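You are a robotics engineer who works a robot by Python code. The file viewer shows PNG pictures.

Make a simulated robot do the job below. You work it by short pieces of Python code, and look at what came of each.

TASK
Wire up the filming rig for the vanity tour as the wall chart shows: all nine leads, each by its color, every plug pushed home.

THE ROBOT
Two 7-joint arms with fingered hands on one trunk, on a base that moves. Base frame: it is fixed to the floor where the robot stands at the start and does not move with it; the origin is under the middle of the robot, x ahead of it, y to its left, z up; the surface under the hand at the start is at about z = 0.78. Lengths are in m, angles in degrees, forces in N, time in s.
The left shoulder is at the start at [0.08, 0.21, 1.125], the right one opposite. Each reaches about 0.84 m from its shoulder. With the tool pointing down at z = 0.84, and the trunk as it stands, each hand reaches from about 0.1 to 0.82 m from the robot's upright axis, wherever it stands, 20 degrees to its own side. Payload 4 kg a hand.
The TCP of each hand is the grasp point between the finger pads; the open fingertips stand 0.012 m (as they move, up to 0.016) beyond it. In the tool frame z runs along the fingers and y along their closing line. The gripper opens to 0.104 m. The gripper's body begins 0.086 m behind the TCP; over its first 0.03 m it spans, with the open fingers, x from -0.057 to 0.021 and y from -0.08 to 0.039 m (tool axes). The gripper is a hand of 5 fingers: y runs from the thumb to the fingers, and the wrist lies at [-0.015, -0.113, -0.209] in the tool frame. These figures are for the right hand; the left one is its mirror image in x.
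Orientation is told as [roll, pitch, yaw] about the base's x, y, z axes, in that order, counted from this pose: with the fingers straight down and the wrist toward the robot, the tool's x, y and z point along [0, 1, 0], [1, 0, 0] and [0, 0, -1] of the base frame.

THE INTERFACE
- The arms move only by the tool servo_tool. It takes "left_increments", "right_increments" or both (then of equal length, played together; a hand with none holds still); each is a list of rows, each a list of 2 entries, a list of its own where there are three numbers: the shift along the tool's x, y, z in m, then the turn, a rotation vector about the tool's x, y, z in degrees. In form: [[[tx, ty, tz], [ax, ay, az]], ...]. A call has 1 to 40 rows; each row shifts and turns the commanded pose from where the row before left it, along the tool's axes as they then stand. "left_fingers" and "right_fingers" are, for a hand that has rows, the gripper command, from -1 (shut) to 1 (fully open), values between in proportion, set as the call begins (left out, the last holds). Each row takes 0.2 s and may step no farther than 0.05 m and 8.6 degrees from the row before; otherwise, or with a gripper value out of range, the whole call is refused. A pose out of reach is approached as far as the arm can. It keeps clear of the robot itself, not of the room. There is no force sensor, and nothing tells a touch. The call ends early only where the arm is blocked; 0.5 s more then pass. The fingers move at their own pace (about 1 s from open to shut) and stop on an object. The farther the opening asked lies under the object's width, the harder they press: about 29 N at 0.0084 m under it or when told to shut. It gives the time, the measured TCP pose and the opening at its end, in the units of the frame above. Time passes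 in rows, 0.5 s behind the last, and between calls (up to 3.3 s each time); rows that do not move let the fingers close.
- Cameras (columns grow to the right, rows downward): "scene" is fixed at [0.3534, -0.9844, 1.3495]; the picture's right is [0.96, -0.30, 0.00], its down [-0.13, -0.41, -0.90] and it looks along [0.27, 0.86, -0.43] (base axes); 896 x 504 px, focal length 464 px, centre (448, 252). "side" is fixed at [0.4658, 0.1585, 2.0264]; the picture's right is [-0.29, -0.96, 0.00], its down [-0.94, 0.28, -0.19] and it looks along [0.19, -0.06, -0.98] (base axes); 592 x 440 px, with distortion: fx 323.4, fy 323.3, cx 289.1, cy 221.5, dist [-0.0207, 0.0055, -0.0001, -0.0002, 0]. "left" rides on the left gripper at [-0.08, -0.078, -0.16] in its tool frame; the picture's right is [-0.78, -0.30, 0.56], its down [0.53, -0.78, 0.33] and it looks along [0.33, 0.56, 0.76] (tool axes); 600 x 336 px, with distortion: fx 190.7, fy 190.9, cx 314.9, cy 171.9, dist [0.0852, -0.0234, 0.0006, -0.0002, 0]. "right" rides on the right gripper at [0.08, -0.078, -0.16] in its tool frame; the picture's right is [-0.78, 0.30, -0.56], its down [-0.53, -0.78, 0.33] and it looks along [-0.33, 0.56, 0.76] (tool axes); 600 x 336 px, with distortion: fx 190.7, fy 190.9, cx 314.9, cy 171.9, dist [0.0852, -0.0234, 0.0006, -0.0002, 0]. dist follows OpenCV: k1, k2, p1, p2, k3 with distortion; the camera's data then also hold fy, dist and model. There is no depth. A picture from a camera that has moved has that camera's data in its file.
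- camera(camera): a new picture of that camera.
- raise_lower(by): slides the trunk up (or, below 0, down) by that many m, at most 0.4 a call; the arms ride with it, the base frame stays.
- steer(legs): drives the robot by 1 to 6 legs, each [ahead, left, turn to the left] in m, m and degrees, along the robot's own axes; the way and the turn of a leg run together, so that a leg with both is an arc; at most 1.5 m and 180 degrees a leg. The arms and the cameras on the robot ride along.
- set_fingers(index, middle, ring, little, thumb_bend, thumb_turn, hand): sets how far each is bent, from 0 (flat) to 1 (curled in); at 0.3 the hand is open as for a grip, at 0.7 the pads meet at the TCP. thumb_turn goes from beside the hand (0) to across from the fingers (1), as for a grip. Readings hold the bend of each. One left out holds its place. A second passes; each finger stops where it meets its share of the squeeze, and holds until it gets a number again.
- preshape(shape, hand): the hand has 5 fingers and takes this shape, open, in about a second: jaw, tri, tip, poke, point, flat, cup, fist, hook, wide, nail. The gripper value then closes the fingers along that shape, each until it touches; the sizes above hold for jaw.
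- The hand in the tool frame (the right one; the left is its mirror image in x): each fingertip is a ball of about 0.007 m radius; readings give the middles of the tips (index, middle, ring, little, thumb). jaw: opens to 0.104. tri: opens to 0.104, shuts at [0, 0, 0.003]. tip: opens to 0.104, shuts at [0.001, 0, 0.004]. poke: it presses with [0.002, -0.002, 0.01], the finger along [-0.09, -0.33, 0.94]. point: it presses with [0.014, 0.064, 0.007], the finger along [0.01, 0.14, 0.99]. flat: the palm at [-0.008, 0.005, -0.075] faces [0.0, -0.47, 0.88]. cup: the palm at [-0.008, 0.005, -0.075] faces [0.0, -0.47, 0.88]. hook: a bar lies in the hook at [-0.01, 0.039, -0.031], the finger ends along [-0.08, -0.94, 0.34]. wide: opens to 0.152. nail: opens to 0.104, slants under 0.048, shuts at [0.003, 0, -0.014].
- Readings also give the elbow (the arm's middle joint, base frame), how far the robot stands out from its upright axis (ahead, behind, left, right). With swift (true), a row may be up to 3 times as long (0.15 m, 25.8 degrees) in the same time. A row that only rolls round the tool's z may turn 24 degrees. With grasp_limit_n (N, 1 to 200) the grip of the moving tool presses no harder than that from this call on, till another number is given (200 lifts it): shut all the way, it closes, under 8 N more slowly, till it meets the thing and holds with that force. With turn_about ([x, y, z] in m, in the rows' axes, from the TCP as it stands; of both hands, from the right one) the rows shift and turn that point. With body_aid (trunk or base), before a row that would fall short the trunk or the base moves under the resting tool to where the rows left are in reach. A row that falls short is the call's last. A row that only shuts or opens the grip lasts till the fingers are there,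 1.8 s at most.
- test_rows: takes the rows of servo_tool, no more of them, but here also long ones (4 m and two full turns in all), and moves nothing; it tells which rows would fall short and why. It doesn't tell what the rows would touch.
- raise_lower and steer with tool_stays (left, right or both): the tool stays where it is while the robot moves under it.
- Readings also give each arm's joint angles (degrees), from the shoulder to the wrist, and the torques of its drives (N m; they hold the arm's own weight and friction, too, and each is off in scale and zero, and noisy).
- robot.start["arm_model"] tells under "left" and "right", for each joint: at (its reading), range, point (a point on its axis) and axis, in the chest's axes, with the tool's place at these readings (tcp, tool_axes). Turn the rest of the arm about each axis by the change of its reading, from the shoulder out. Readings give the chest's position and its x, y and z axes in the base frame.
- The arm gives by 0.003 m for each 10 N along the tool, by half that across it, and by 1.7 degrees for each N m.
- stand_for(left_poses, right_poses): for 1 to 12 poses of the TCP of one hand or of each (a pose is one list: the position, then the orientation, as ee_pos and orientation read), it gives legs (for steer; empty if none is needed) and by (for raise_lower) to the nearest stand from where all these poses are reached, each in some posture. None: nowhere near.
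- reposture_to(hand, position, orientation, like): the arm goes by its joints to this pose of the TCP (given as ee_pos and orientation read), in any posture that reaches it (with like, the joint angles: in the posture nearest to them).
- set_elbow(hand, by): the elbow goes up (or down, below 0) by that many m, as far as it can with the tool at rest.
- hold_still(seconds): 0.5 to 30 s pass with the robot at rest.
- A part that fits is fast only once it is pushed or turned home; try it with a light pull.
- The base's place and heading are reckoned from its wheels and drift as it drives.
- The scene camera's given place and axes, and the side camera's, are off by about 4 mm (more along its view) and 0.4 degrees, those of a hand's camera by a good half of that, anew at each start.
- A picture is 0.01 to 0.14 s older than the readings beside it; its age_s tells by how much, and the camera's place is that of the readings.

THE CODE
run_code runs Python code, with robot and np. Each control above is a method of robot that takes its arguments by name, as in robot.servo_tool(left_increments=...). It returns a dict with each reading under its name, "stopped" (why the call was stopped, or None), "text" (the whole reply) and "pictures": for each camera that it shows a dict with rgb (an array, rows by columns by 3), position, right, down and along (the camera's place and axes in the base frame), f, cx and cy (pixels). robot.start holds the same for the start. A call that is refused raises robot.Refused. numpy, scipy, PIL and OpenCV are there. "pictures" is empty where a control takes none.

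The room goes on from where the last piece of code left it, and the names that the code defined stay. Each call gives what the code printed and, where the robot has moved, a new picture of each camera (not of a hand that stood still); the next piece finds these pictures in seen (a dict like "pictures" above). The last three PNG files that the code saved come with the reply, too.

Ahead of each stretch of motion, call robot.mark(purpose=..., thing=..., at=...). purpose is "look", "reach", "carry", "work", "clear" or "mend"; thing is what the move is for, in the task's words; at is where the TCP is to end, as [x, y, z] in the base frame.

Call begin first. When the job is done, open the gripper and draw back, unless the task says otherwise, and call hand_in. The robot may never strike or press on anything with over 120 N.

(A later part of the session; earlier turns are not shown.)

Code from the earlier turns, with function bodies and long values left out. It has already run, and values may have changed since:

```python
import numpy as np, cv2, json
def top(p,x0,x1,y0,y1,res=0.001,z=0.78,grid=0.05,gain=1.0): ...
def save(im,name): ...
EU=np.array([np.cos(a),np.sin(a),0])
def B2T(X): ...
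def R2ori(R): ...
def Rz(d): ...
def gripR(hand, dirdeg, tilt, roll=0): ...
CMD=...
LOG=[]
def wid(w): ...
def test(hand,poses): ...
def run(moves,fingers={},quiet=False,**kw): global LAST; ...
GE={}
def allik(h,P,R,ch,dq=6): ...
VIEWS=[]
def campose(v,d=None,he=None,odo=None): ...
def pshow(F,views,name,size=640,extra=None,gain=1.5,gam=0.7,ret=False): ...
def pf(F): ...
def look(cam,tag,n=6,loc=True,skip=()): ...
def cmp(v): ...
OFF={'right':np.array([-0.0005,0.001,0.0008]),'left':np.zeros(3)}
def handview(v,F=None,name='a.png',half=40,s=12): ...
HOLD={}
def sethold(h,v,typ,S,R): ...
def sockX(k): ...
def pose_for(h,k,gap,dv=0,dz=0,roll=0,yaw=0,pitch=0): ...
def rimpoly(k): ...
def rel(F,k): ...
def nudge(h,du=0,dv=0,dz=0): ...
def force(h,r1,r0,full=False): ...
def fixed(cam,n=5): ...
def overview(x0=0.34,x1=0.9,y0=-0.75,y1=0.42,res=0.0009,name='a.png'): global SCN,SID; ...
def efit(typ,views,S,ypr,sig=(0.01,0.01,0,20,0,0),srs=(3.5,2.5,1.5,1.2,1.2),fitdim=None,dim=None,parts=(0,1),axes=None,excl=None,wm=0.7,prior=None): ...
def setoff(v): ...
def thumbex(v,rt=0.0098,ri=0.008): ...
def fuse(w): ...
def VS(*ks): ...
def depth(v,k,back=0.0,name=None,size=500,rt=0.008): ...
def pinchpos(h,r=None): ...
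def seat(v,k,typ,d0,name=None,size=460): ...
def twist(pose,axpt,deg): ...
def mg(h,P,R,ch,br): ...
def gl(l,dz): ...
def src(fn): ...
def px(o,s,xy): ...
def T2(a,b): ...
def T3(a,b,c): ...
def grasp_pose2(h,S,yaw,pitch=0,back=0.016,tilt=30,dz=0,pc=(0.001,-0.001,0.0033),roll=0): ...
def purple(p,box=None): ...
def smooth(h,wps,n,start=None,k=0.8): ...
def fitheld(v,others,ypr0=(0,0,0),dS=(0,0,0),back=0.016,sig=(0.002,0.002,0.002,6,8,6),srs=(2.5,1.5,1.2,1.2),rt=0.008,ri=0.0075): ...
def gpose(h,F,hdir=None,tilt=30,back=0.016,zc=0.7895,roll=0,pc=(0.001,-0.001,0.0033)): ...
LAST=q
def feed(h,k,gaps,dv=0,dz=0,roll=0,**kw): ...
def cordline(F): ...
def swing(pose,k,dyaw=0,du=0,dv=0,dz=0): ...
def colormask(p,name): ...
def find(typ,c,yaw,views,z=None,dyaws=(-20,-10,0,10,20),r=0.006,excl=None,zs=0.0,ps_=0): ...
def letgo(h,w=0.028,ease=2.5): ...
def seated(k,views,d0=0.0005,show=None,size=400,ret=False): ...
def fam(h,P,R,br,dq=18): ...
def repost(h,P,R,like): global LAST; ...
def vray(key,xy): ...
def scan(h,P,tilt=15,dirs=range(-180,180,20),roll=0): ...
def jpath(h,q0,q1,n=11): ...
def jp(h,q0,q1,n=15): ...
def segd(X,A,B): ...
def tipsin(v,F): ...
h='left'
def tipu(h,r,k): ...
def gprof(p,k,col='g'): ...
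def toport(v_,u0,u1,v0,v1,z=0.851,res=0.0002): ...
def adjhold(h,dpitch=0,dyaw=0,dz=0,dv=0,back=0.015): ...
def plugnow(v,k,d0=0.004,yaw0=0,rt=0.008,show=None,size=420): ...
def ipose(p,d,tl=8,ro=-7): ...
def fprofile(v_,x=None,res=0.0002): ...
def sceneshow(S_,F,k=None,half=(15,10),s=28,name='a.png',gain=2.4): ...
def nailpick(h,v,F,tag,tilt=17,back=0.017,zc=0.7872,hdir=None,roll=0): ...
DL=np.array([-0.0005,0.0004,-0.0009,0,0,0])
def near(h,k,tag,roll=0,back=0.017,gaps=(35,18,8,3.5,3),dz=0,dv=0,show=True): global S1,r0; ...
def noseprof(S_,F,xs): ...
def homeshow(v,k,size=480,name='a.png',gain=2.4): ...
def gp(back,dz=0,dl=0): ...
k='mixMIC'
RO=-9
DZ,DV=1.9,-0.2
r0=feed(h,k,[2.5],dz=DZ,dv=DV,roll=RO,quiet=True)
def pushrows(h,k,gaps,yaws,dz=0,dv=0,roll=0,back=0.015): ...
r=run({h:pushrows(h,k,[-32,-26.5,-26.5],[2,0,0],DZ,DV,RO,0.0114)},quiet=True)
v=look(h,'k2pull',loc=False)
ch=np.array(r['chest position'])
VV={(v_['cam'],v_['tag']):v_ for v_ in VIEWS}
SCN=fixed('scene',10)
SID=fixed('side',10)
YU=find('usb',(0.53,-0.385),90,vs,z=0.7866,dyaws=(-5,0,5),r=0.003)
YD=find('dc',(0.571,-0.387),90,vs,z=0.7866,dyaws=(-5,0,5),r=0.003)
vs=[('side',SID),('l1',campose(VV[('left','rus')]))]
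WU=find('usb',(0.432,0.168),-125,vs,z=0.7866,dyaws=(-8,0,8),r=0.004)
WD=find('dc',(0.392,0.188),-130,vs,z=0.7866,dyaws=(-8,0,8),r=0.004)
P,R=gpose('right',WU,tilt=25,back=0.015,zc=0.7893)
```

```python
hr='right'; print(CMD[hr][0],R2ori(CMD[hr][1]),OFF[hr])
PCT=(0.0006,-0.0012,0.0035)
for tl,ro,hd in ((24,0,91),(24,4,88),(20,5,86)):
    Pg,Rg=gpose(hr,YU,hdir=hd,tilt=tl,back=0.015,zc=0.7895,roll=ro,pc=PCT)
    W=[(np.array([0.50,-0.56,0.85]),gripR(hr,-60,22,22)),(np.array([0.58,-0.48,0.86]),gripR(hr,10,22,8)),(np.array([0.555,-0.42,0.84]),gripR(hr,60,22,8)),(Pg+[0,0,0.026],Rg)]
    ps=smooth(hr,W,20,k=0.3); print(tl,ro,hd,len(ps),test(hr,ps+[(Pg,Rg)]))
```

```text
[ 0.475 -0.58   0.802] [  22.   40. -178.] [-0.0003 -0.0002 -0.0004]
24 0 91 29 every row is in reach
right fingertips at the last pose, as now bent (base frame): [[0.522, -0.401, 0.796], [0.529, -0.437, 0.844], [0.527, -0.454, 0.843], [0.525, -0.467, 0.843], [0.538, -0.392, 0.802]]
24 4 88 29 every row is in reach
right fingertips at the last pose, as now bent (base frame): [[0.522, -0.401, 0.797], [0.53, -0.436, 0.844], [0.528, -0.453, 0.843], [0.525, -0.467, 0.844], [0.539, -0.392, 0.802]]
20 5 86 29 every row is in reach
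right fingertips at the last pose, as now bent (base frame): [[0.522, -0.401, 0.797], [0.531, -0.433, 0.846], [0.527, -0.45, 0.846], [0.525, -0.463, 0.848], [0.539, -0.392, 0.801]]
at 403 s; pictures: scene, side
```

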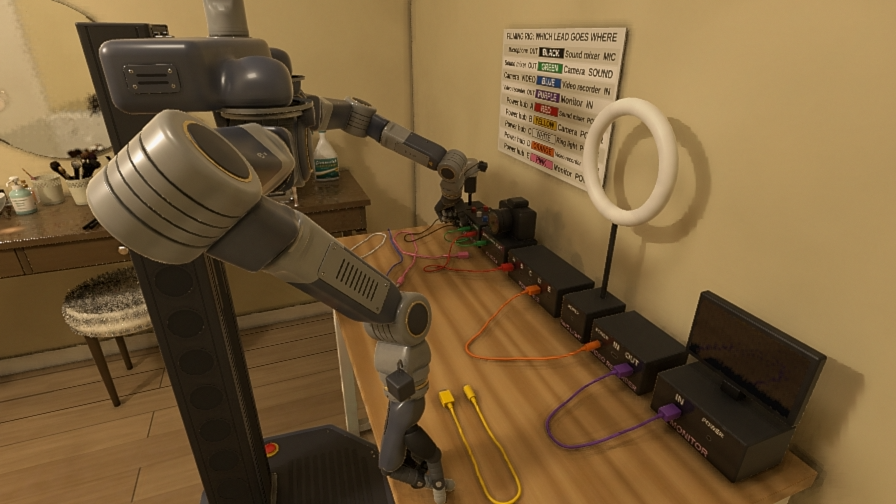

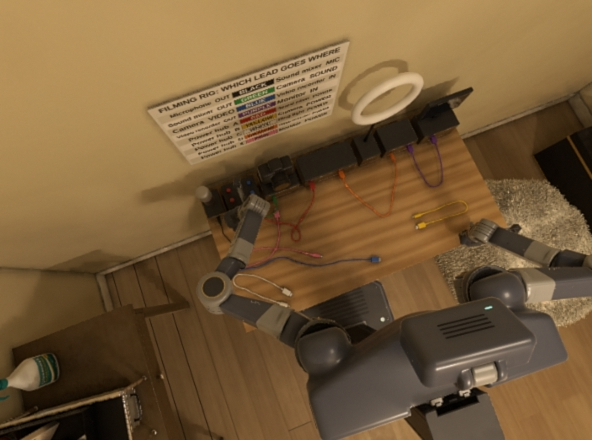

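```python
P,R=nudge('left',3)
robot.mark(purpose='clear',thing='black plug in mixer MIC',at=[0.67,0.26,0.88])
r=run({'left':[(P,R)]*2},{'left':wid(0.019)},quiet=True)
pl=smooth('left',[(P-0.010*EU+[0,0,0.03],R),(np.array([0.72,0.265,0.865]),gripR('left',-15,16,-6)),(np.array([0.67,0.26,0.88]),gripR('left',-50,17,-6))],12,k=0.7)
Pg,Rg=gpose(hr,YU,hdir=90,tilt=24,back=0.015,zc=0.7895,roll=2,pc=PCT)
W=[(np.array([0.50,-0.56,0.85]),gripR(hr,-60,22,22)),(np.array([0.57,-0.48,0.855]),gripR(hr,10,22,8)),(np.array([0.55,-0.42,0.835]),gripR(hr,60,23,6)),(Pg+[0,0,0.026],Rg)]
ps=smooth(hr,W,20,k=0.3)
robot.mark(purpose='reach',thing='yellow lead, USB plug',at=Pg.tolist())
r=run({hr:ps,'left':pl},{hr:wid(0.034)})
h=hr
vl=look('left','park1'); SCN=fixed('scene',10)
ims=[seated(kk,[('left',campose(vl))],size=260) for kk in ('mic','mixMIC','mixOUT','mixPOW','camSND')]; save(np.hstack(ims),'b.png')
v=look(h,'yuh'); cmp(v)
YU=efit('usb',[(h,campose(v))],YU['S'],YU['ypr'],sig=(0.004,0.004,0.0,6,0,0),excl={h:thumbex(v,0.008)}); pf(YU); tipsin(v,YU)
handview(v,YU,'a.png',45,6)
```

```text
right t 410.7 stop None pos [ 0.5281 -0.4034  0.8195] err mm [-3.2  1.6  0.7] rot err [-0.1  0.1  0.2] w 0.0321
   q [95.4, 96.8, -146.5, 110.9, -151.5, -7.8, -105.5] elbow [0.2632, -0.5853, 1.2534] chest [0.2229, -0.0823, 1.1968] tips [-0.0002, 0.0238, 0.004] [0.0, -0.0246, 0.0033]
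left t 410.7 stop None pos [0.6695 0.2603 0.8796] err mm [-0.5  0.3 -0.4] rot err [-0.13  0.15  0.2 ] w 0.0184
   q [77.1, 97.1, -122.1, 112.2, -136.8, 41.8, -71.1] elbow [0.3538, 0.4173, 1.2474] chest [0.2229, -0.0823, 1.1968] tips [-0.0024, 0.017, -0.0132] [-0.0017, -0.0178, -0.0154]
loc left park1 ['mic', 'mixMIC', 'mixOUT', 'mixPOW', 'camSND', 'camPOW', 'nCam'] rms 0.05 d [-0.5  0.2 -1.2] [ 0.07  0.07 -0.09] sd [0.36 0.37 0.28]
mic shoulder gap mm -0.2 +- 1.3 sc 0.26 tip-socket (u,v,z) mm [30.22 -0.04 -0.02] yaw,pitch,roll [0.2 0.2 0. ]
mixMIC shoulder gap mm -0.2 +- 1.3 sc 0.35 tip-socket (u,v,z) mm [30.19  0.36 -0.14] yaw,pitch,roll [ 1.4 -0.2  0. ]
mixOUT shoulder gap mm 0.5 +- 0.9 sc 0.39 tip-socket (u,v,z) mm [13.53 -0.22 -0.03] yaw,pitch,roll [ 0.6 -1.   0. ]
mixPOW shoulder gap mm 0.6 +- 0.8 sc 0.35 tip-socket (u,v,z) mm [ 8.35 -0.41 -0.01] yaw,pitch,roll [-0.1 -2.2 -0. ]
camSND shoulder gap mm 0.3 +- 0.8 sc 0.36 tip-socket (u,v,z) mm [13.67 -0.8   0.18] yaw,pitch,roll [-0.5 -1.  -0. ]
loc right yuh ['ring', 'recPOW', 'recIN', 'recOUT', 'monIN', 'monPOW'] rms 0.04 d [ 1.4 -1.1 -0.2] [ 0.03 -0.02 -0.06] sd [0.45 0.57 0.57]
vision-cmd [-1.4  1.3  0.4] [-0.01  0.02  0.07] read-cmd [-3.2  1.6  0.7] cam-cmd [-2.8  2.4  0.6] fk-cmd [-3.9  0.6  0.1]
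usb S [ 0.5291 -0.3881  0.7866] ypr [91.7  0.   0. ] dim [28.  18.8 11.2  9.  12.   4.2] sd [0.2  0.16 0.  ] [0.8 0.  0. ] 0.2
tips in plug frame [[-14.8, -24.0, 28.0], [-13.6, 24.3, 30.4]]
at 411 s; pictures: scene, right, left, side, b.png, a.png
```

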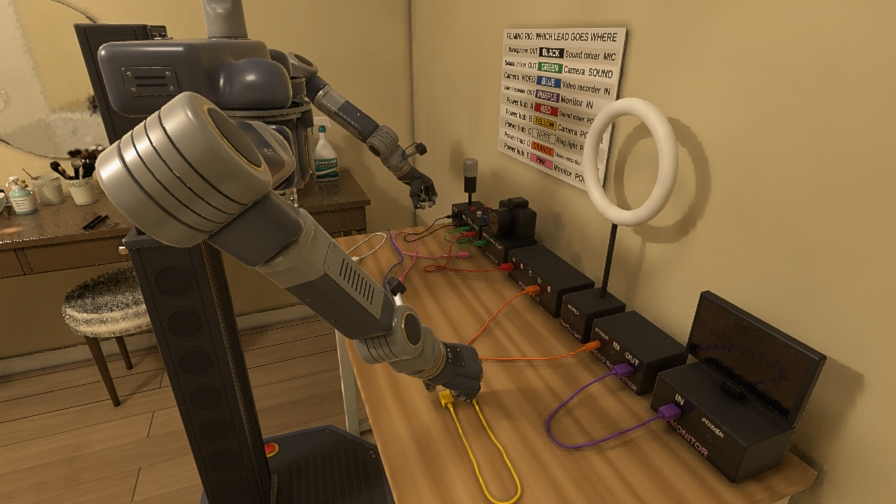

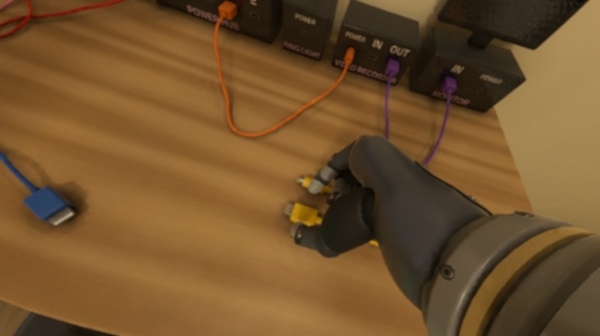

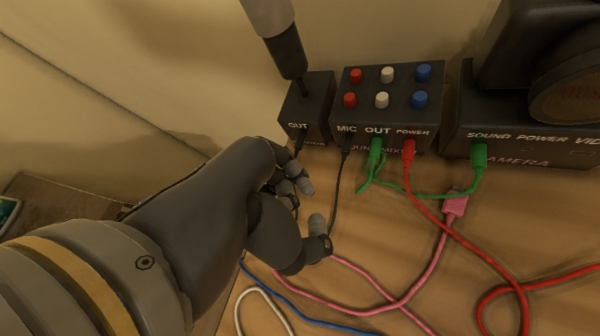

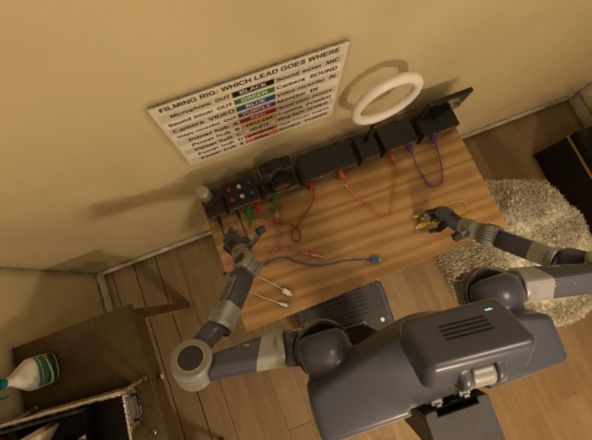

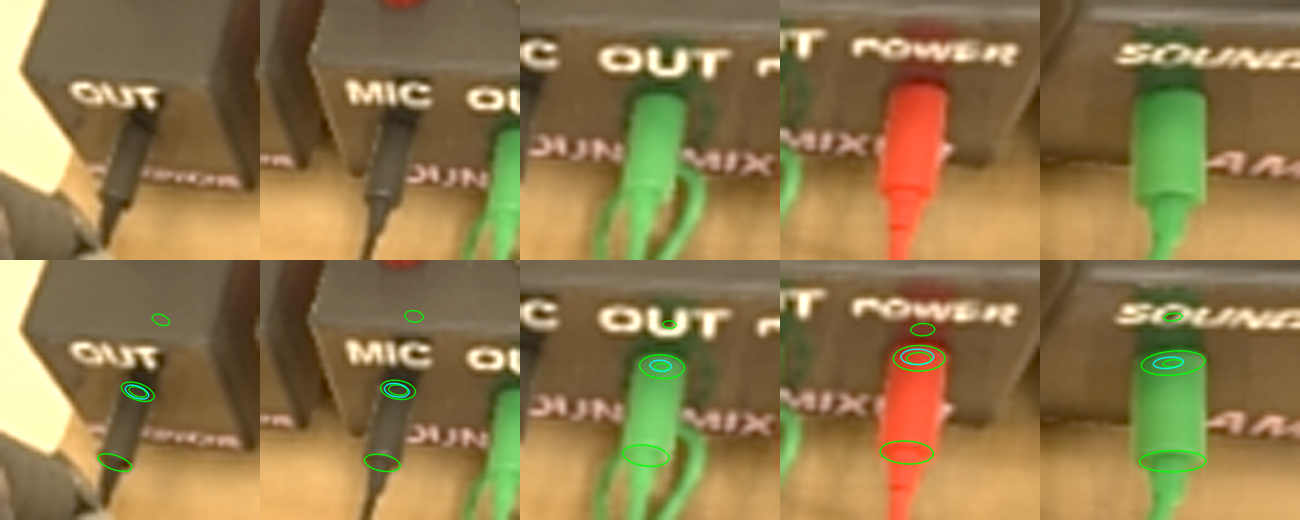

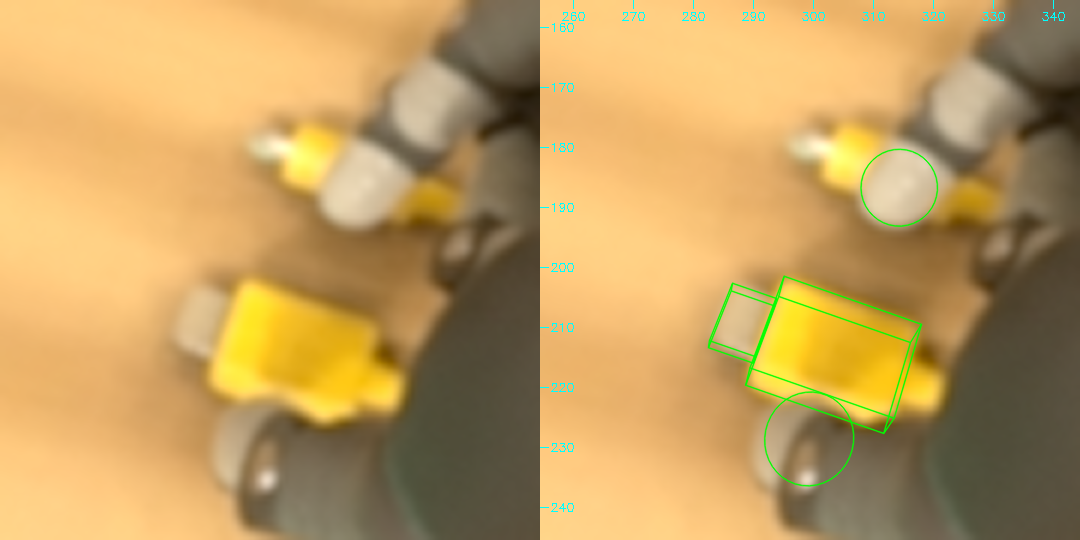

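```python
def tippick(h,v,F,tag,tilt=24,back=0.015,zc=0.7894,hdir=None,roll=0,lim=22):
    setoff(v); OFF[h][:2]*=0.6; Pg,Rg=gpose(h,F,hdir=hdir,tilt=tilt,back=back,zc=zc,pc=PCT,roll=roll); print('step',np.round(Pg-CMD[h][0],4))
    r=run({h:smooth(h,[(Pg,Rg)],3)},quiet=True)
    if r['stopped']: return None,None
    r=run({h:[(Pg,Rg)]*2},{h:-1},grasp_limit_n=lim)
    v=look(h,tag); cmp(v)
    F=efit(F['typ'],[(h,campose(v))],np.r_[F['S'][:2],0.7866],[F['ypr'][0],0,0],sig=(0.004,0.004,0,6,0,0),excl={h:thumbex(v,0.008)}); pf(F); tipsin(v,F)
    handview(v,F,'a.png',45,6); sethold(h,v,F['typ'],F['S'],F['R']); return v,F
v,F=tippick(h,v,YU,'yug',hdir=90.5,roll=1)
ch=np.array(LAST['chest position'])
for kk in ('camPOW','camVID'):
  for tl in (17,27):
    for ro in (0,10,20,30):
        R=gripR('right',4.3,tl,ro); P=sockX(kk)-0.016*EU-R@np.array([0.003,0,-0.014 if tl==17 else 0.003]); print(kk,tl,ro,'thumb dz %.2f'%-R[2,1],mg('right',P,R,ch,1),'cam',np.round(B2T(P+R@np.array([0.08,-0.078,-0.16])),3))
```

```text
step [ 0.0003 -0.0008 -0.0268]
right t 413.3 stop None pos [ 0.531  -0.4049  0.7921] err mm [-0.7  0.9  0.1] rot err [-0.2  0.4  0.2] w 0.0121
   q [97.0, 89.9, -146.6, 106.2, -163.0, -7.4, -99.6] elbow [0.2582, -0.5872, 1.2167] chest [0.2233, -0.0821, 1.2006] tips [-0.0001, 0.0141, 0.0038] [0.0002, -0.0147, 0.0032]
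loc right yug ['recPOW', 'recIN', 'recOUT', 'monIN', 'monPOW'] rms 0.06 d [ 0.2 -1.3 -0. ] [-0.04 -0.   -0.09] sd [0.54 0.56 0.58]
vision-cmd [-1.2 -0.3  0.6] [-0.29  0.32  0.03] read-cmd [-0.7  0.9  0.1] cam-cmd [-1.4  1.3  0.7] fk-cmd [-3.3 -0.9  1.1]
usb S [ 0.529  -0.3882  0.7866] ypr [90.8  0.   0. ] dim [28.  18.8 11.2  9.  12.   4.2] sd [0.18 0.15 0.  ] [0.8 0.  0. ] 0.24
tips in plug frame [[-16.5, -15.2, 2.1], [-16.4, 13.6, 3.5]]
camPOW 17 0 thumb dz -0.00 -- cam [0.824 0.097 0.98 ]
camPOW 17 10 thumb dz 0.17 -- cam [0.824 0.068 0.992]
camPOW 17 20 thumb dz 0.34 -- cam [0.824 0.037 0.997]
camPOW 17 30 thumb dz 0.50 19[21, -76, 65, -26] cam [0.824 0.005 0.998]
camPOW 27 0 thumb dz -0.00 -- cam [0.788 0.097 0.998]
camPOW 27 10 thumb dz 0.17 -- cam [0.788 0.064 1.009]
camPOW 27 20 thumb dz 0.34 21[24, -97, 73, -12] cam [0.788 0.031 1.014]
camPOW 27 30 thumb dz 0.50 35[38, -109, 69, -5] cam [ 0.788 -0.004  1.013]
camVID 17 0 thumb dz -0.00 -- cam [0.824 0.057 0.98 ]
camVID 17 10 thumb dz 0.17 -- cam [0.824 0.028 0.992]
camVID 17 20 thumb dz 0.34 19[22, -83, 72, -26] cam [ 0.824 -0.003  0.997]
camVID 17 30 thumb dz 0.50 33[35, -100, 68, -22] cam [ 0.824 -0.035  0.998]
camVID 27 0 thumb dz -0.00 -- cam [0.788 0.057 0.998]
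camVID 27 10 thumb dz 0.17 21[23, -102, 80, -14] cam [0.788 0.024 1.009]
camVID 27 20 thumb dz 0.34 36[38, -113, 77, -8] cam [ 0.788 -0.009  1.014]
camVID 27 30 thumb dz 0.50 43[48, -118, 72, -4] cam [ 0.788 -0.044  1.013]
at 413 s; pictures: scene, right, side, a.png
```

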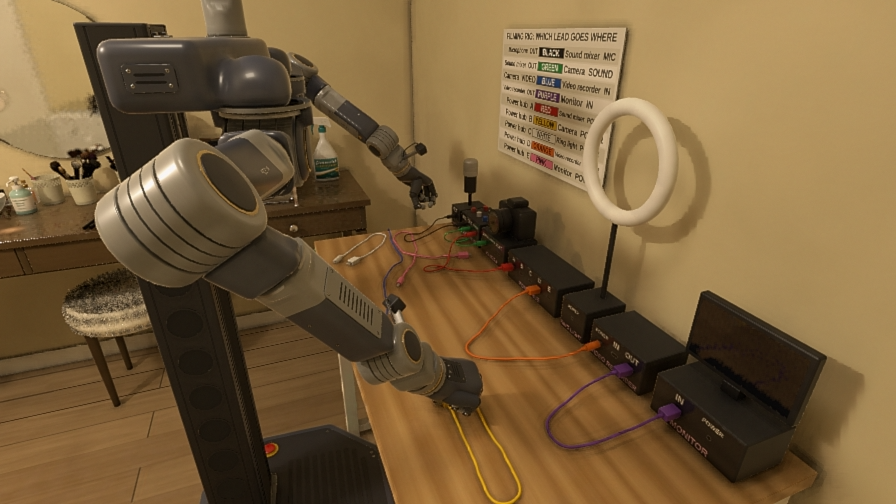

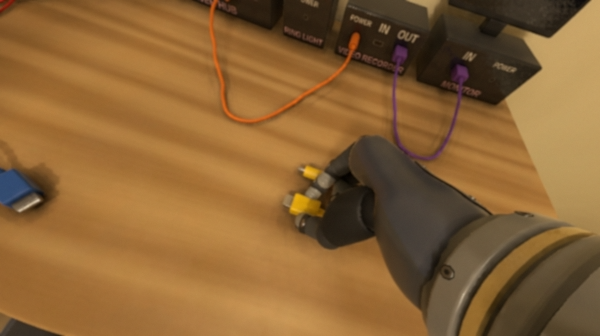

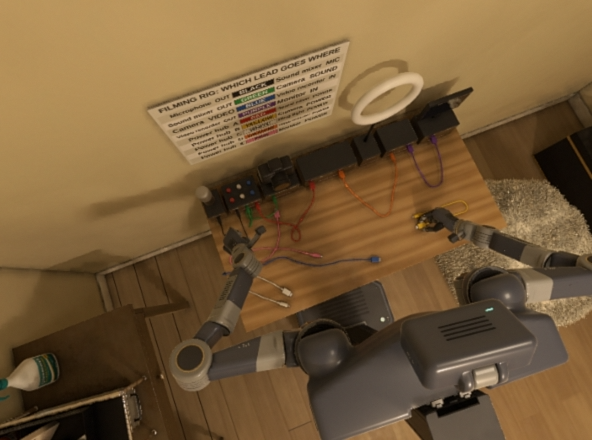

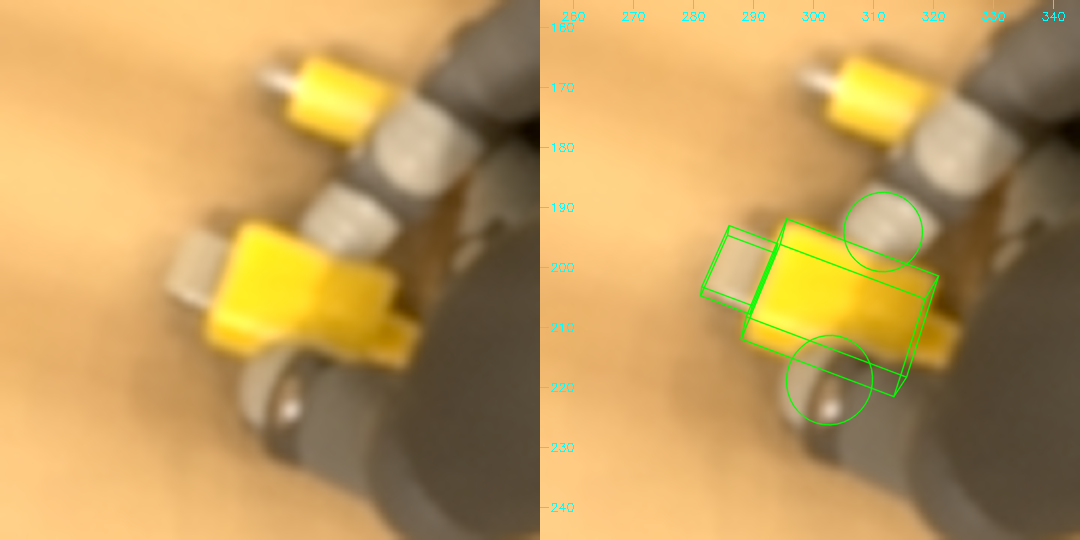

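```python
k='B'; P,R=CMD[h]; OFF[h]=np.array([-0.0003,-0.0002,-0.0002]); E=pose_for(h,k,0.03,dz=0.001)
W=[(P+[0.003,0.003,0.03],gripR(h,84,23,4)),(np.array([0.555,-0.33,0.84]),gripR(h,55,22,6)),(np.array([0.62,-0.17,0.835]),gripR(h,22,24,3)),(np.array([0.71,-0.10,0.828]),gripR(h,6,24,1)),E]
ps=smooth(h,W,19,k=0.6); t=test(h,ps); print(len(ps),t)
if t.startswith('every row'):
    robot.mark(purpose='carry',thing='yellow USB plug to hub B',at=pose_for(h,k,-0.009)[0].tolist())
    r=run({h:ps})
    v=look(h,'yus'); cmp(v); SCN=fixed('scene',24)
    F,vs=fitheld(v,[],back=0.016,sig=(0.002,0.002,0.0007,6,4,4)); pf(F); rel(F,k); tipsin(v,F)
    pshow(F,vs,'a.png',420,extra=[rimpoly(k)]); sceneshow(SCN,F,k,name='b.png',s=24,gain=1.8)
```

```text
20 right hand would fall short: row 8, 9, 10, 11, 12, 13, 14, 15, 16, 17, 18, 19, 20 (row 8: joint 1, 5 at its end (1 is at the shoulder); short by 0.013 m and 4.0 degrees; another posture of the arm reaches the last pose; with body_aid the robot looks for a place from which the rows are in reach)
right fingertips at the last pose, as now bent (base frame): [[0.763, -0.098, 0.821], [0.731, -0.084, 0.871], [0.712, -0.081, 0.872], [0.7, -0.082, 0.873], [0.761, -0.069, 0.823]]
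at 413 s; pictures: scene, side
```

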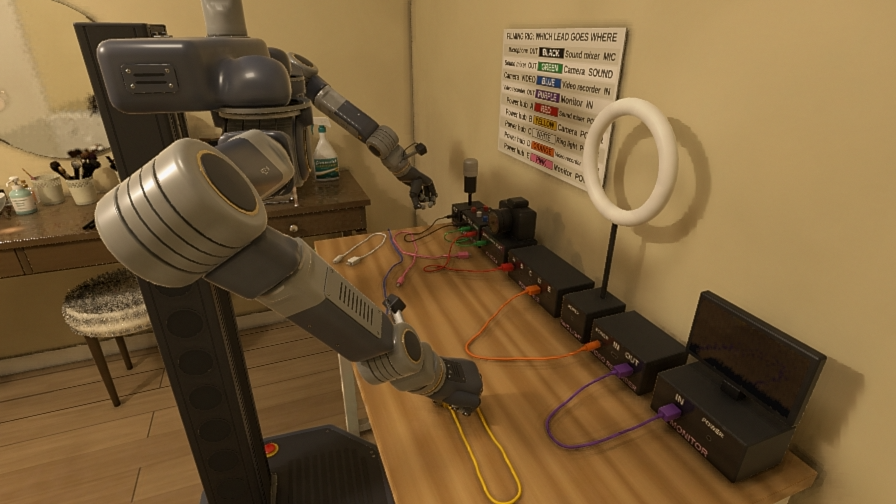

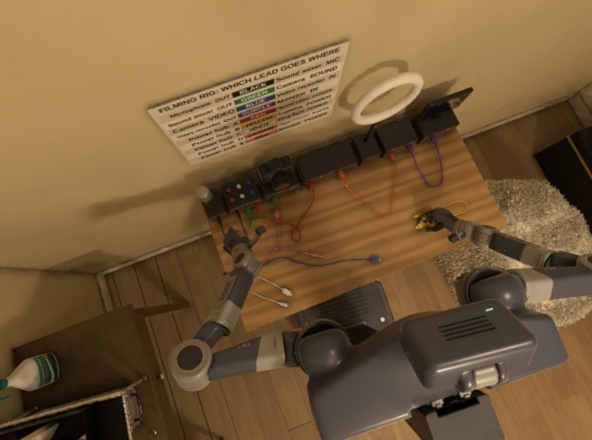

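```python
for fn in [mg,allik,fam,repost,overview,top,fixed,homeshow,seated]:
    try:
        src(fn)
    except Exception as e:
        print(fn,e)
S=fixed('scene',8); T=fixed('side',8)
save(S['rgb'],'a.png')
save(cv2.resize(T['rgb'],None,fx=2.2,fy=2.2,interpolation=cv2.INTER_CUBIC),'b.png')
```

```text
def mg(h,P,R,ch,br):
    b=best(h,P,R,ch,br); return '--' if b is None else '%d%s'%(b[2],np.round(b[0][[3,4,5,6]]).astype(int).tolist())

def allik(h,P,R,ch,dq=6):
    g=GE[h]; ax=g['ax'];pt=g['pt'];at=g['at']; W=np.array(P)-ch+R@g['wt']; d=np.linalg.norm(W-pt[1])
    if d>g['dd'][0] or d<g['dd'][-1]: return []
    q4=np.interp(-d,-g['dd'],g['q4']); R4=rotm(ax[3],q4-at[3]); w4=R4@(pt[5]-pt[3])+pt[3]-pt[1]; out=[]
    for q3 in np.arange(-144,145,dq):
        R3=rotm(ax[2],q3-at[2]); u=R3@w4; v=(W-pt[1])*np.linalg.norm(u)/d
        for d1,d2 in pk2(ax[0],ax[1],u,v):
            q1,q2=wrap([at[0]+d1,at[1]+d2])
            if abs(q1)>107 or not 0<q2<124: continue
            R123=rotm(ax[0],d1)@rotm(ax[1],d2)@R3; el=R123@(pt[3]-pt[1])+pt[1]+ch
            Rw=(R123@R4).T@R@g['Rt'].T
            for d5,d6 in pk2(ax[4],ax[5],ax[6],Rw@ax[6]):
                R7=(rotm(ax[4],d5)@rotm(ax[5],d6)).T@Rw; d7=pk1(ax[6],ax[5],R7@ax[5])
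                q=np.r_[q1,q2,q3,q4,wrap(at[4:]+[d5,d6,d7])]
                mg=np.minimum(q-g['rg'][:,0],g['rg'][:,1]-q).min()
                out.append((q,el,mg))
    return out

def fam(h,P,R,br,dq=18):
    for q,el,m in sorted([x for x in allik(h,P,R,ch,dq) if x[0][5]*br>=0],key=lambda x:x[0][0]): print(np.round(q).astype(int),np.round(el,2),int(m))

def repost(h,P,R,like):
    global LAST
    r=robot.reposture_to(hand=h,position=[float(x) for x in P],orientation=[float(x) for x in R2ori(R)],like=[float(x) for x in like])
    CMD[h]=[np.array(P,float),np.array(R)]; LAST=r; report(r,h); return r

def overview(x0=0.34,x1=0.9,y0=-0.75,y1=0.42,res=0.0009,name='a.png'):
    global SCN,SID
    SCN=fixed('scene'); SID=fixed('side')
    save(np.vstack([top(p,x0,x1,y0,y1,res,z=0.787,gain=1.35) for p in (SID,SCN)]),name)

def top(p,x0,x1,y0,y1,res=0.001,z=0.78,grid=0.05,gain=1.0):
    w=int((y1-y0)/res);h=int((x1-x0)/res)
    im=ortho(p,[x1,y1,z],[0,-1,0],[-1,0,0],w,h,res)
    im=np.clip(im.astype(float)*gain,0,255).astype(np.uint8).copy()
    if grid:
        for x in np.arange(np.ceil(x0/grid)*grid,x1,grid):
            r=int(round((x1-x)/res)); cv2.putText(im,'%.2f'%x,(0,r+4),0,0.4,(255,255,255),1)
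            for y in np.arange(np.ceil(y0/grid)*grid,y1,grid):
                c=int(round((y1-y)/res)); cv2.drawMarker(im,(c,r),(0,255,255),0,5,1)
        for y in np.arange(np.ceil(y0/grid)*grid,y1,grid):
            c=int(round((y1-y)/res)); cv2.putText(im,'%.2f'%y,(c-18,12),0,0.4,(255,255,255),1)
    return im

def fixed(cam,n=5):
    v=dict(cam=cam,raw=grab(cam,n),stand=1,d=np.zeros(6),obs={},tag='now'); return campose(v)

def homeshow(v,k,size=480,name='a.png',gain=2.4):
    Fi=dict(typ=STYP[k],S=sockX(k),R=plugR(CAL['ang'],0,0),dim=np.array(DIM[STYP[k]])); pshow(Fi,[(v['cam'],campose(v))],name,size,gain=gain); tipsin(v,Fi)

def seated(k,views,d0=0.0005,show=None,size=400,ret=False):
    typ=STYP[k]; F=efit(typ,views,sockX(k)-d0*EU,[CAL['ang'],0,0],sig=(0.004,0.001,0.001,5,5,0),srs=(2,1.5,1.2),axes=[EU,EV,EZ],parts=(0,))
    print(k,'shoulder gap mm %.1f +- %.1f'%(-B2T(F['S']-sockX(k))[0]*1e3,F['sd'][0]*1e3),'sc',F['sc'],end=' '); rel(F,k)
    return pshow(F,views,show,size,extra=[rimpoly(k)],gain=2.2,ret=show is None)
at 413 s; pictures: a.png, b.png
```

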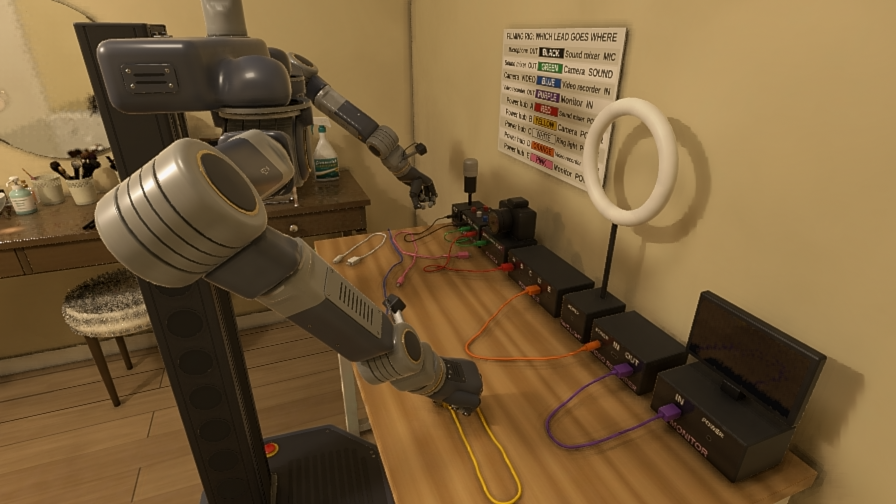

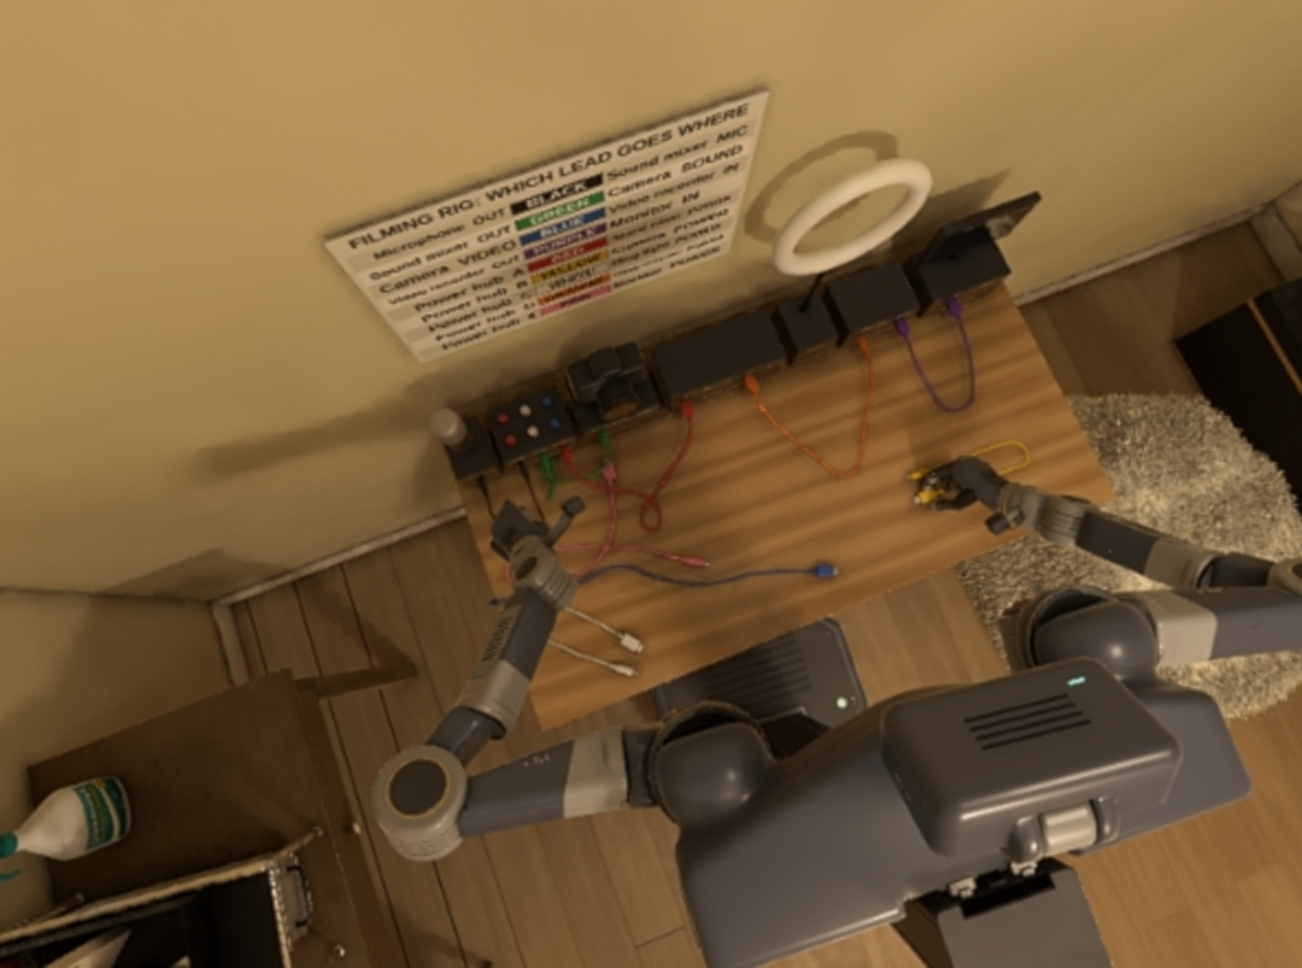

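```python
h='right';k='B'
P0c,R0c=CMD[h]
PB,RB=pose_for(h,k,0.03); print(PB)
print(GE[h]['rg'].tolist())
cands={
'a':[(P0c+[0.002,0,0.02],gripR(h,86,24,2)),([0.55,-0.41,0.835],gripR(h,60,23,6)),([0.585,-0.38,0.85],gripR(h,25,23,6)),([0.66,-0.22,0.85],gripR(h,6,23,2)),(PB-0.04*EU+[0,-0.01,0.008],RB),(PB,RB)],
'b':[(P0c+[0.004,0,0.02],gripR(h,84,24,2)),([0.565,-0.39,0.835],gripR(h,55,23,6)),([0.61,-0.32,0.85],gripR(h,20,23,4)),(PB-0.05*EU+[0,-0.03,0.012],RB),(PB,RB)],
'c':[(P0c+[0.004,0,0.02],gripR(h,84,24,2)),([0.55,-0.42,0.835],gripR(h,55,23,6)),([0.58,-0.42,0.85],gripR(h,10,23,6)),(PB-0.06*EU+[0,-0.05,0.012],RB),(PB,RB)],
}
for n,w in cands.items():
    ps=smooth(h,w,18); print(n,len(ps),test(h,ps)[:400])
```

```text
[ 0.7613 -0.0845  0.8245]
[[-107.0, 107.0], [-66.0, 124.0], [-147.0, 147.0], [2.0, 147.0], [-164.0, 164.0], [-115.0, 115.0], [-172.0, 172.0]]
a 29 right hand would fall short: row 13, 14, 15, 16, 17, 18, 19, 20, 21, 22, 23, 24 (row 13: joint 1, 5 at its end (1 is at the shoulder); short by 0.011 m and 8.0 degrees; another posture of the arm reaches the last pose; with body_aid the robot looks for a place from which the rows are in reach)
right fingertips at the last pose, as now bent (base frame): [[0.763, -0.098, 0.82], [0.731, -0.084, 0.87
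b 27 right hand would fall short: row 12, 13, 14, 15, 16, 17, 18, 19, 20, 21, 22, 23, 24 (row 12: joint 1, 5 at its end (1 is at the shoulder); short by 0.016 m and 8.0 degrees; another posture of the arm reaches the last pose; with body_aid the robot looks for a place from which the rows are in reach)
right fingertips at the last pose, as now bent (base frame): [[0.763, -0.098, 0.82], [0.731, -0.084, 
c 33 right hand would fall short: row 13, 15, 17, 18, 19, 20, 21, 22, 23 (row 13: joint 1, 5 at its end (1 is at the shoulder); short by 0.004 m and 7.0 degrees; another posture of the arm reaches the last pose; with body_aid the robot looks for a place from which the rows are in reach)
right fingertips at the last pose, as now bent (base frame): [[0.763, -0.098, 0.82], [0.731, -0.084, 0.871], [0.712,
at 413 s; pictures: scene, side
```

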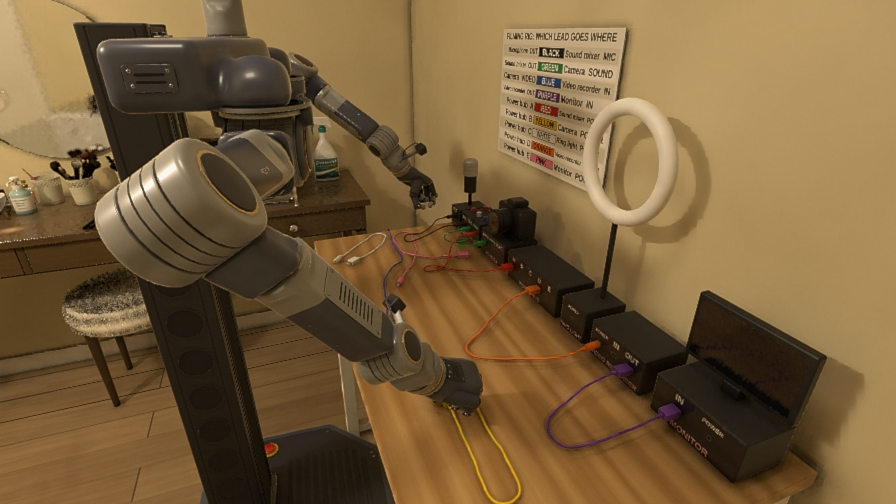

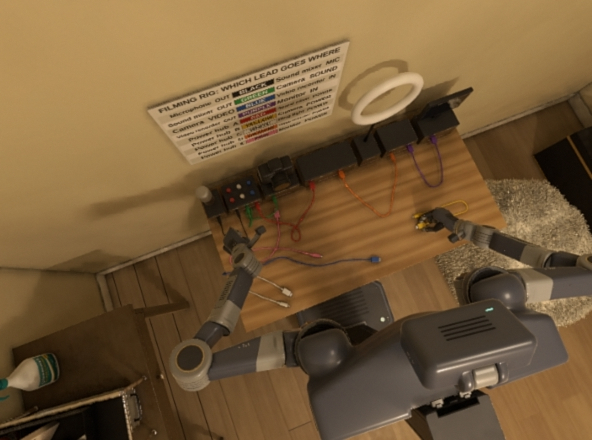

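```python
for c,r in LOG[-7:]:
    print(r['clock'],np.round(c['right'][0],3),np.round(R2ori(c['right'][1]),0),r['right_joint angles'],r['chest position'])
print('now');fam(h,P0c,R0c,1,9); print(); fam(h,P0c,R0c,-1,9)
for d,t,ro,P in [(80,24,0,[0.535,-0.405,0.82]),(60,23,6,[0.55,-0.42,0.835]),(60,23,-6,[0.55,-0.42,0.835]),(60,10,0,[0.55,-0.42,0.835]),(30,23,6,[0.57,-0.42,0.85])]:
    print(d,t,ro,P); fam(h,P,gripR(h,d,t,ro),1,12); print(' -'); fam(h,P,gripR(h,d,t,ro),-1,12)
print('B'); fam(h,PB,RB,1,12); print(' -'); fam(h,PB,RB,-1,12)
```

```text
40. -178.] [97.0, 94.0, -140.5, 113.4, -132.6, 50.7, 50.4] [0.2212, -0.0834, 1.2005]
403.4 [ 0.475 -0.58   0.802] [  22.   40. -178.] [97.3, 94.1, -140.5, 113.6, -132.8, 50.6, 50.4] [0.2258, -0.0821, 1.1999]
404.3 [ 0.475 -0.58   0.802] [  22.   40. -178.] [97.2, 94.1, -140.5, 113.5, -132.8, 50.6, 50.4] [0.2243, -0.0822, 1.1997]
410.7 [ 0.531 -0.405  0.819] [24.  2.  0.] [95.4, 96.8, -146.5, 110.9, -151.5, -7.8, -105.5] [0.2229, -0.0823, 1.1968]
411.6 [ 0.532 -0.406  0.792] [24.  1.  1.] [96.9, 89.8, -146.5, 106.1, -163.1, -7.6, -99.5] [0.2231, -0.0821, 1.2007]
413.3 [ 0.532 -0.406  0.792] [24.  1.  1.] [97.0, 89.9, -146.6, 106.2, -163.0, -7.4, -99.6] [0.2233, -0.0821, 1.2006]
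now
[ -80    6  144  106 -141  100  131] [ 0.3  -0.24  0.9 ] 3
[ -70    7  135  106 -142  101  130] [ 0.31 -0.24  0.91] 12
[ -59    9  126  106 -145  103  128] [ 0.32 -0.23  0.91] 12
[ -46   13  117  106 -149  106  124] [ 0.34 -0.22  0.91] 9
[-13  48 117 106 168 112  85] [ 0.52 -0.22  1.01] -3
[  0  66 126 106 145 103  64] [ 0.58 -0.28  1.09] 11
[ 11  79 135 106 131  93  52] [ 0.6  -0.34  1.16] 12
[ 21  87 144 106 121  82  44] [ 0.59 -0.39  1.2 ] 3
[ 100   87 -144  106  -11    7  106] [ 0.24 -0.59  1.2 ] 3

[ -80    6  144  106   39 -100  -49] [ 0.3  -0.24  0.9 ] 3
[ -70    7  135  106   38 -101  -50] [ 0.31 -0.24  0.91] 12
[ -59    9  126  106   35 -103  -52] [ 0.32 -0.23  0.91] 12
[ -46   13  117  106   31 -106  -56] [ 0.34 -0.22  0.91] 9
[ -13   48  117  106  -12 -112  -95] [ 0.52 -0.22  1.01] 3
[   0   66  126  106  -35 -103 -116] [ 0.58 -0.28  1.09] 11
[  11   79  135  106  -49  -93 -128] [ 0.6  -0.34  1.16] 12
[  21   87  144  106  -59  -82 -136] [ 0.59 -0.39  1.2 ] 3
[ 100   87 -144  106  169   -7  -74] [ 0.24 -0.59  1.2 ] -4
80 24 0 [0.535, -0.405, 0.82]
[ -77   12  144  114 -143   99  138] [ 0.31 -0.21  0.91] 3
[ -62   15  132  114 -147  102  134] [ 0.33 -0.21  0.91] 13
[ -40   25  120  114 -158  107  123] [ 0.39 -0.19  0.93] 5
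[-17  50 120 114 173 111  93] [ 0.52 -0.21  1.02] -8
[  4  77 132 114 143  99  62] [ 0.6  -0.3   1.15] 15
[ 20  91 144 114 129  84  47] [ 0.59 -0.38  1.22] 3
[ 103   91 -144  114  136    4  -34] [ 0.22 -0.58  1.22] 3
 -
[-77  12 144 114  37 -99 -42] [ 0.31 -0.21  0.91] 3
[ -62   15  132  114   33 -102  -46] [ 0.33 -0.21  0.91] 13
[ -40   25  120  114   22 -107  -57] [ 0.39 -0.19  0.93] 7
[ -17   50  120  114   -7 -111  -87] [ 0.52 -0.21  1.02] 3
[   4   77  132  114  -37  -99 -118] [ 0.6  -0.3   1.15] 15
[  20   91  144  114  -51  -84 -133] [ 0.59 -0.38  1.22] 3
[ 103   91 -144  114  -44   -4  146] [ 0.22 -0.58  1.22] 3
60 23 6 [0.55, -0.42, 0.835]
[ -85   13  144  120 -155   91  162] [ 0.3  -0.21  0.91] 3
[ -69   16  132  120 -158   93  158] [ 0.32 -0.2   0.92] 5
[ -49   27  120  120 -167   97  145] [ 0.38 -0.17  0.94] -2
[-24  56 120 120 170  98 112] [ 0.53 -0.17  1.04] -5
[ -3  83 132 120 149  86  81] [ 0.6  -0.26  1.18] 14
[ 12  97 144 120 140  74  64] [ 0.59 -0.34  1.25] 3
[  95   97 -144  120  176   21  -47] [ 0.26 -0.59  1.25] -11
 -
[-85  13 144 120  25 -91 -18] [ 0.3  -0.21  0.91] 3
[-69  16 132 120  22 -93 -22] [ 0.32 -0.2   0.92] 15
[-49  27 120 120  13 -97 -35] [ 0.38 -0.17  0.94] 18
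[-24  56 120 120 -10 -98 -68] [ 0.53 -0.17  1.04] 17
[ -3  83 132 120 -31 -86 -99] [ 0.6  -0.26  1.18] 15
[  12   97  144  120  -40  -74 -116] [ 0.59 -0.34  1.25] 3
[  95   97 -144  120   -4  -21  133] [ 0.26 -0.59  1.25] 3
60 23 -6 [0.55, -0.42, 0.835]
[ -69   27  144  122 -150   85  138] [ 0.34 -0.15  0.94] 3
[ -39   43  132  122 -163   95  117] [ 0.46 -0.14  0.99] 1
[ -22   58  132  122 -176   99   98] [ 0.54 -0.18  1.05] -12
[  8  84 144 122 158  92  60] [ 0.6  -0.32  1.19] 3
 -
[-69  27 144 122  30 -85 -42] [ 0.34 -0.15  0.94] 3
[-39  43 132 122  17 -95 -63] [ 0.46 -0.14  0.99] 15
[-22  58 132 122   4 -99 -82] [ 0.54 -0.18  1.05] 15
[   8   84  144  122  -22  -92 -120] [ 0.6  -0.32  1.19] 3
60 10 0 [0.55, -0.42, 0.835]
[ -91   22  144  126 -168   79  155] [ 0.29 -0.16  0.93] -4
[ -71   31  132  126 -172   81  143] [ 0.34 -0.13  0.95] -8
[-24  75 132 126 168  78  86] [ 0.56 -0.16  1.14] -3
[ -4  94 144 126 161  71  59] [ 0.6  -0.26  1.24] 2
[  89   94 -144  126  180   44  -57] [ 0.29 -0.59  1.24] -15
 -
[-91  22 144 126  12 -79 -25] [ 0.29 -0.16  0.93] 3
[-71  31 132 126   8 -81 -37] [ 0.34 -0.13  0.95] 15
[-24  75 132 126 -12 -78 -94] [ 0.56 -0.16  1.14] 15
[  -4   94  144  126  -19  -71 -121] [ 0.6  -0.26  1.24] 3
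[  89   94 -144  126    0  -44  123] [ 0.29 -0.59  1.24] 3
30 23 6 [0.57, -0.42, 0.85]
[-100   21  144  128  180   75 -161] [ 0.27 -0.17  0.93] -15
[ -81   29  132  128  178   74 -172] [ 0.31 -0.14  0.94] -13
[-30  79 132 128 168  66 122] [ 0.55 -0.13  1.16] -4
[-11  96 144 128 168  60  94] [ 0.59 -0.22  1.25] -4
[  80   96 -144  128 -172   55  -20] [ 0.34 -0.59  1.25] -8
[  99   79 -132  128 -169   60  -50] [ 0.24 -0.58  1.16] -4
 -
[-100   21  144  128    0  -75   19] [ 0.27 -0.17  0.93] 3
[-81  29 132 128  -2 -74   8] [ 0.31 -0.14  0.94] 15
[-30  79 132 128 -12 -66 -58] [ 0.55 -0.13  1.16] 15
[-11  96 144 128 -12 -60 -86] [ 0.59 -0.22  1.25] 3
[  80   96 -144  128    8  -55  160] [ 0.34 -0.59  1.25] 3
[  99   79 -132  128   11  -60  130] [ 0.24 -0.58  1.16] 8
B
[-72  62  84  57  75  70 -60] [ 0.36 -0.04  1.06] 34
[-72  68  96  57  62  64 -58] [ 0.37 -0.02  1.09] 34
[-71  56  72  57  86  76 -61] [ 0.36 -0.06  1.03] 36
[-71  75 108  57  47  58 -53] [ 0.38 -0.01  1.13] 36
[-68  51  60  57  97  81 -61] [ 0.37 -0.08  1.  ] 33
[-68  81 120  57  31  54 -47] [ 0.4  -0.01  1.16] 27
[-64  46  48  57 106  86 -60] [ 0.38 -0.1   0.98] 28
[-64  87 132  57  14  51 -39] [ 0.42 -0.02  1.2 ] 15
[-59  43  36  57 114  91 -59] [ 0.39 -0.12  0.97] 24
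[-59  91 144  57  -4  51 -30] [ 0.45 -0.03  1.22] 3
[-53  41  24  57 122  95 -57] [ 0.4  -0.14  0.96] 20
[-47  40  12  57 130  98 -54] [ 0.42 -0.16  0.96] 17
[-41  39   0  57 138 101 -51] [ 0.43 -0.18  0.96] 14
[-35  40 -12  57 146 103 -48] [ 0.45 -0.19  0.96] 11
[-29  41 -24  57 154 105 -44] [ 0.47 -0.21  0.96] 9
[-24  43 -36  57 163 107 -40] [ 0.48 -0.23  0.97] 0
[ -24   91 -144   57  -88   76   -3] [ 0.58 -0.18  1.22] 3
[-19  46 -48  57 173 108 -36] [ 0.5  -0.24  0.98] -9
[ -19   87 -132   57 -100   83   -3] [ 0.59 -0.21  1.2 ] 15
[ -15   51  -60   57 -176  108  -30] [ 0.52 -0.25  1.  ] -11
[ -15   81 -120   57 -112   90   -5] [ 0.59 -0.23  1.16] 25
[ -12   56  -72   57 -164  107  -24] [ 0.54 -0.26  1.03] 0
[ -12   75 -108   57 -125   96   -9] [ 0.59 -0.25  1.13] 19
[ -10   62  -84   57 -151  105  -19] [ 0.56 -0.27  1.06] 10
[ -10   68  -96   57 -138  101  -13] [ 0.58 -0.26  1.09] 14
 -
[ -72   62   84   57 -105  -70  120] [ 0.36 -0.04  1.06] 34
[ -72   68   96   57 -118  -64  122] [ 0.37 -0.02  1.09] 34
[-71  56  72  57 -94 -76 119] [ 0.36 -0.06  1.03] 36
[ -71   75  108   57 -133  -58  127] [ 0.38 -0.01  1.13] 31
[-68  51  60  57 -83 -81 119] [ 0.37 -0.08  1.  ] 33
[ -68   81  120   57 -149  -54  133] [ 0.4  -0.01  1.16] 15
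[-64  46  48  57 -74 -86 120] [ 0.38 -0.1   0.98] 28
[ -64   87  132   57 -166  -51  141] [ 0.42 -0.02  1.2 ] -2
[-59  43  36  57 -66 -91 121] [ 0.39 -0.12  0.97] 24
[-59  91 144  57 176 -51 150] [ 0.45 -0.03  1.22] -12
[-53  41  24  57 -58 -95 123] [ 0.4  -0.14  0.96] 20
[-47  40  12  57 -50 -98 126] [ 0.42 -0.16  0.96] 17
[ -41   39    0   57  -42 -101  129] [ 0.43 -0.18  0.96] 14
[ -35   40  -12   57  -34 -103  132] [ 0.45 -0.19  0.96] 11
[ -29   41  -24   57  -26 -105  136] [ 0.47 -0.21  0.96] 9
[ -24   43  -36   57  -17 -107  140] [ 0.48 -0.23  0.97] 8
[ -24   91 -144   57   92  -77  177] [ 0.58 -0.18  1.22] -4
[ -19   46  -48   57   -7 -108  144] [ 0.5  -0.24  0.98] 7
[ -19   87 -132   57   80  -83  177] [ 0.59 -0.21  1.2 ] -4
[ -15   51  -60   57    4 -108  150] [ 0.52 -0.25  1.  ] 7
[ -15   81 -120   57   68  -90  175] [ 0.59 -0.23  1.16] -2
[ -12   56  -72   57   16 -107  156] [ 0.54 -0.26  1.03] 8
[ -12   75 -108   57   55  -96  171] [ 0.59 -0.25  1.13] 0
[ -10   62  -84   57   29 -105  161] [ 0.56 -0.27  1.06] 10
[ -10   68  -96   57   42 -101  167] [ 0.58 -0.26  1.09] 5
at 413 s; pictures: none, as the robot has not moved
```

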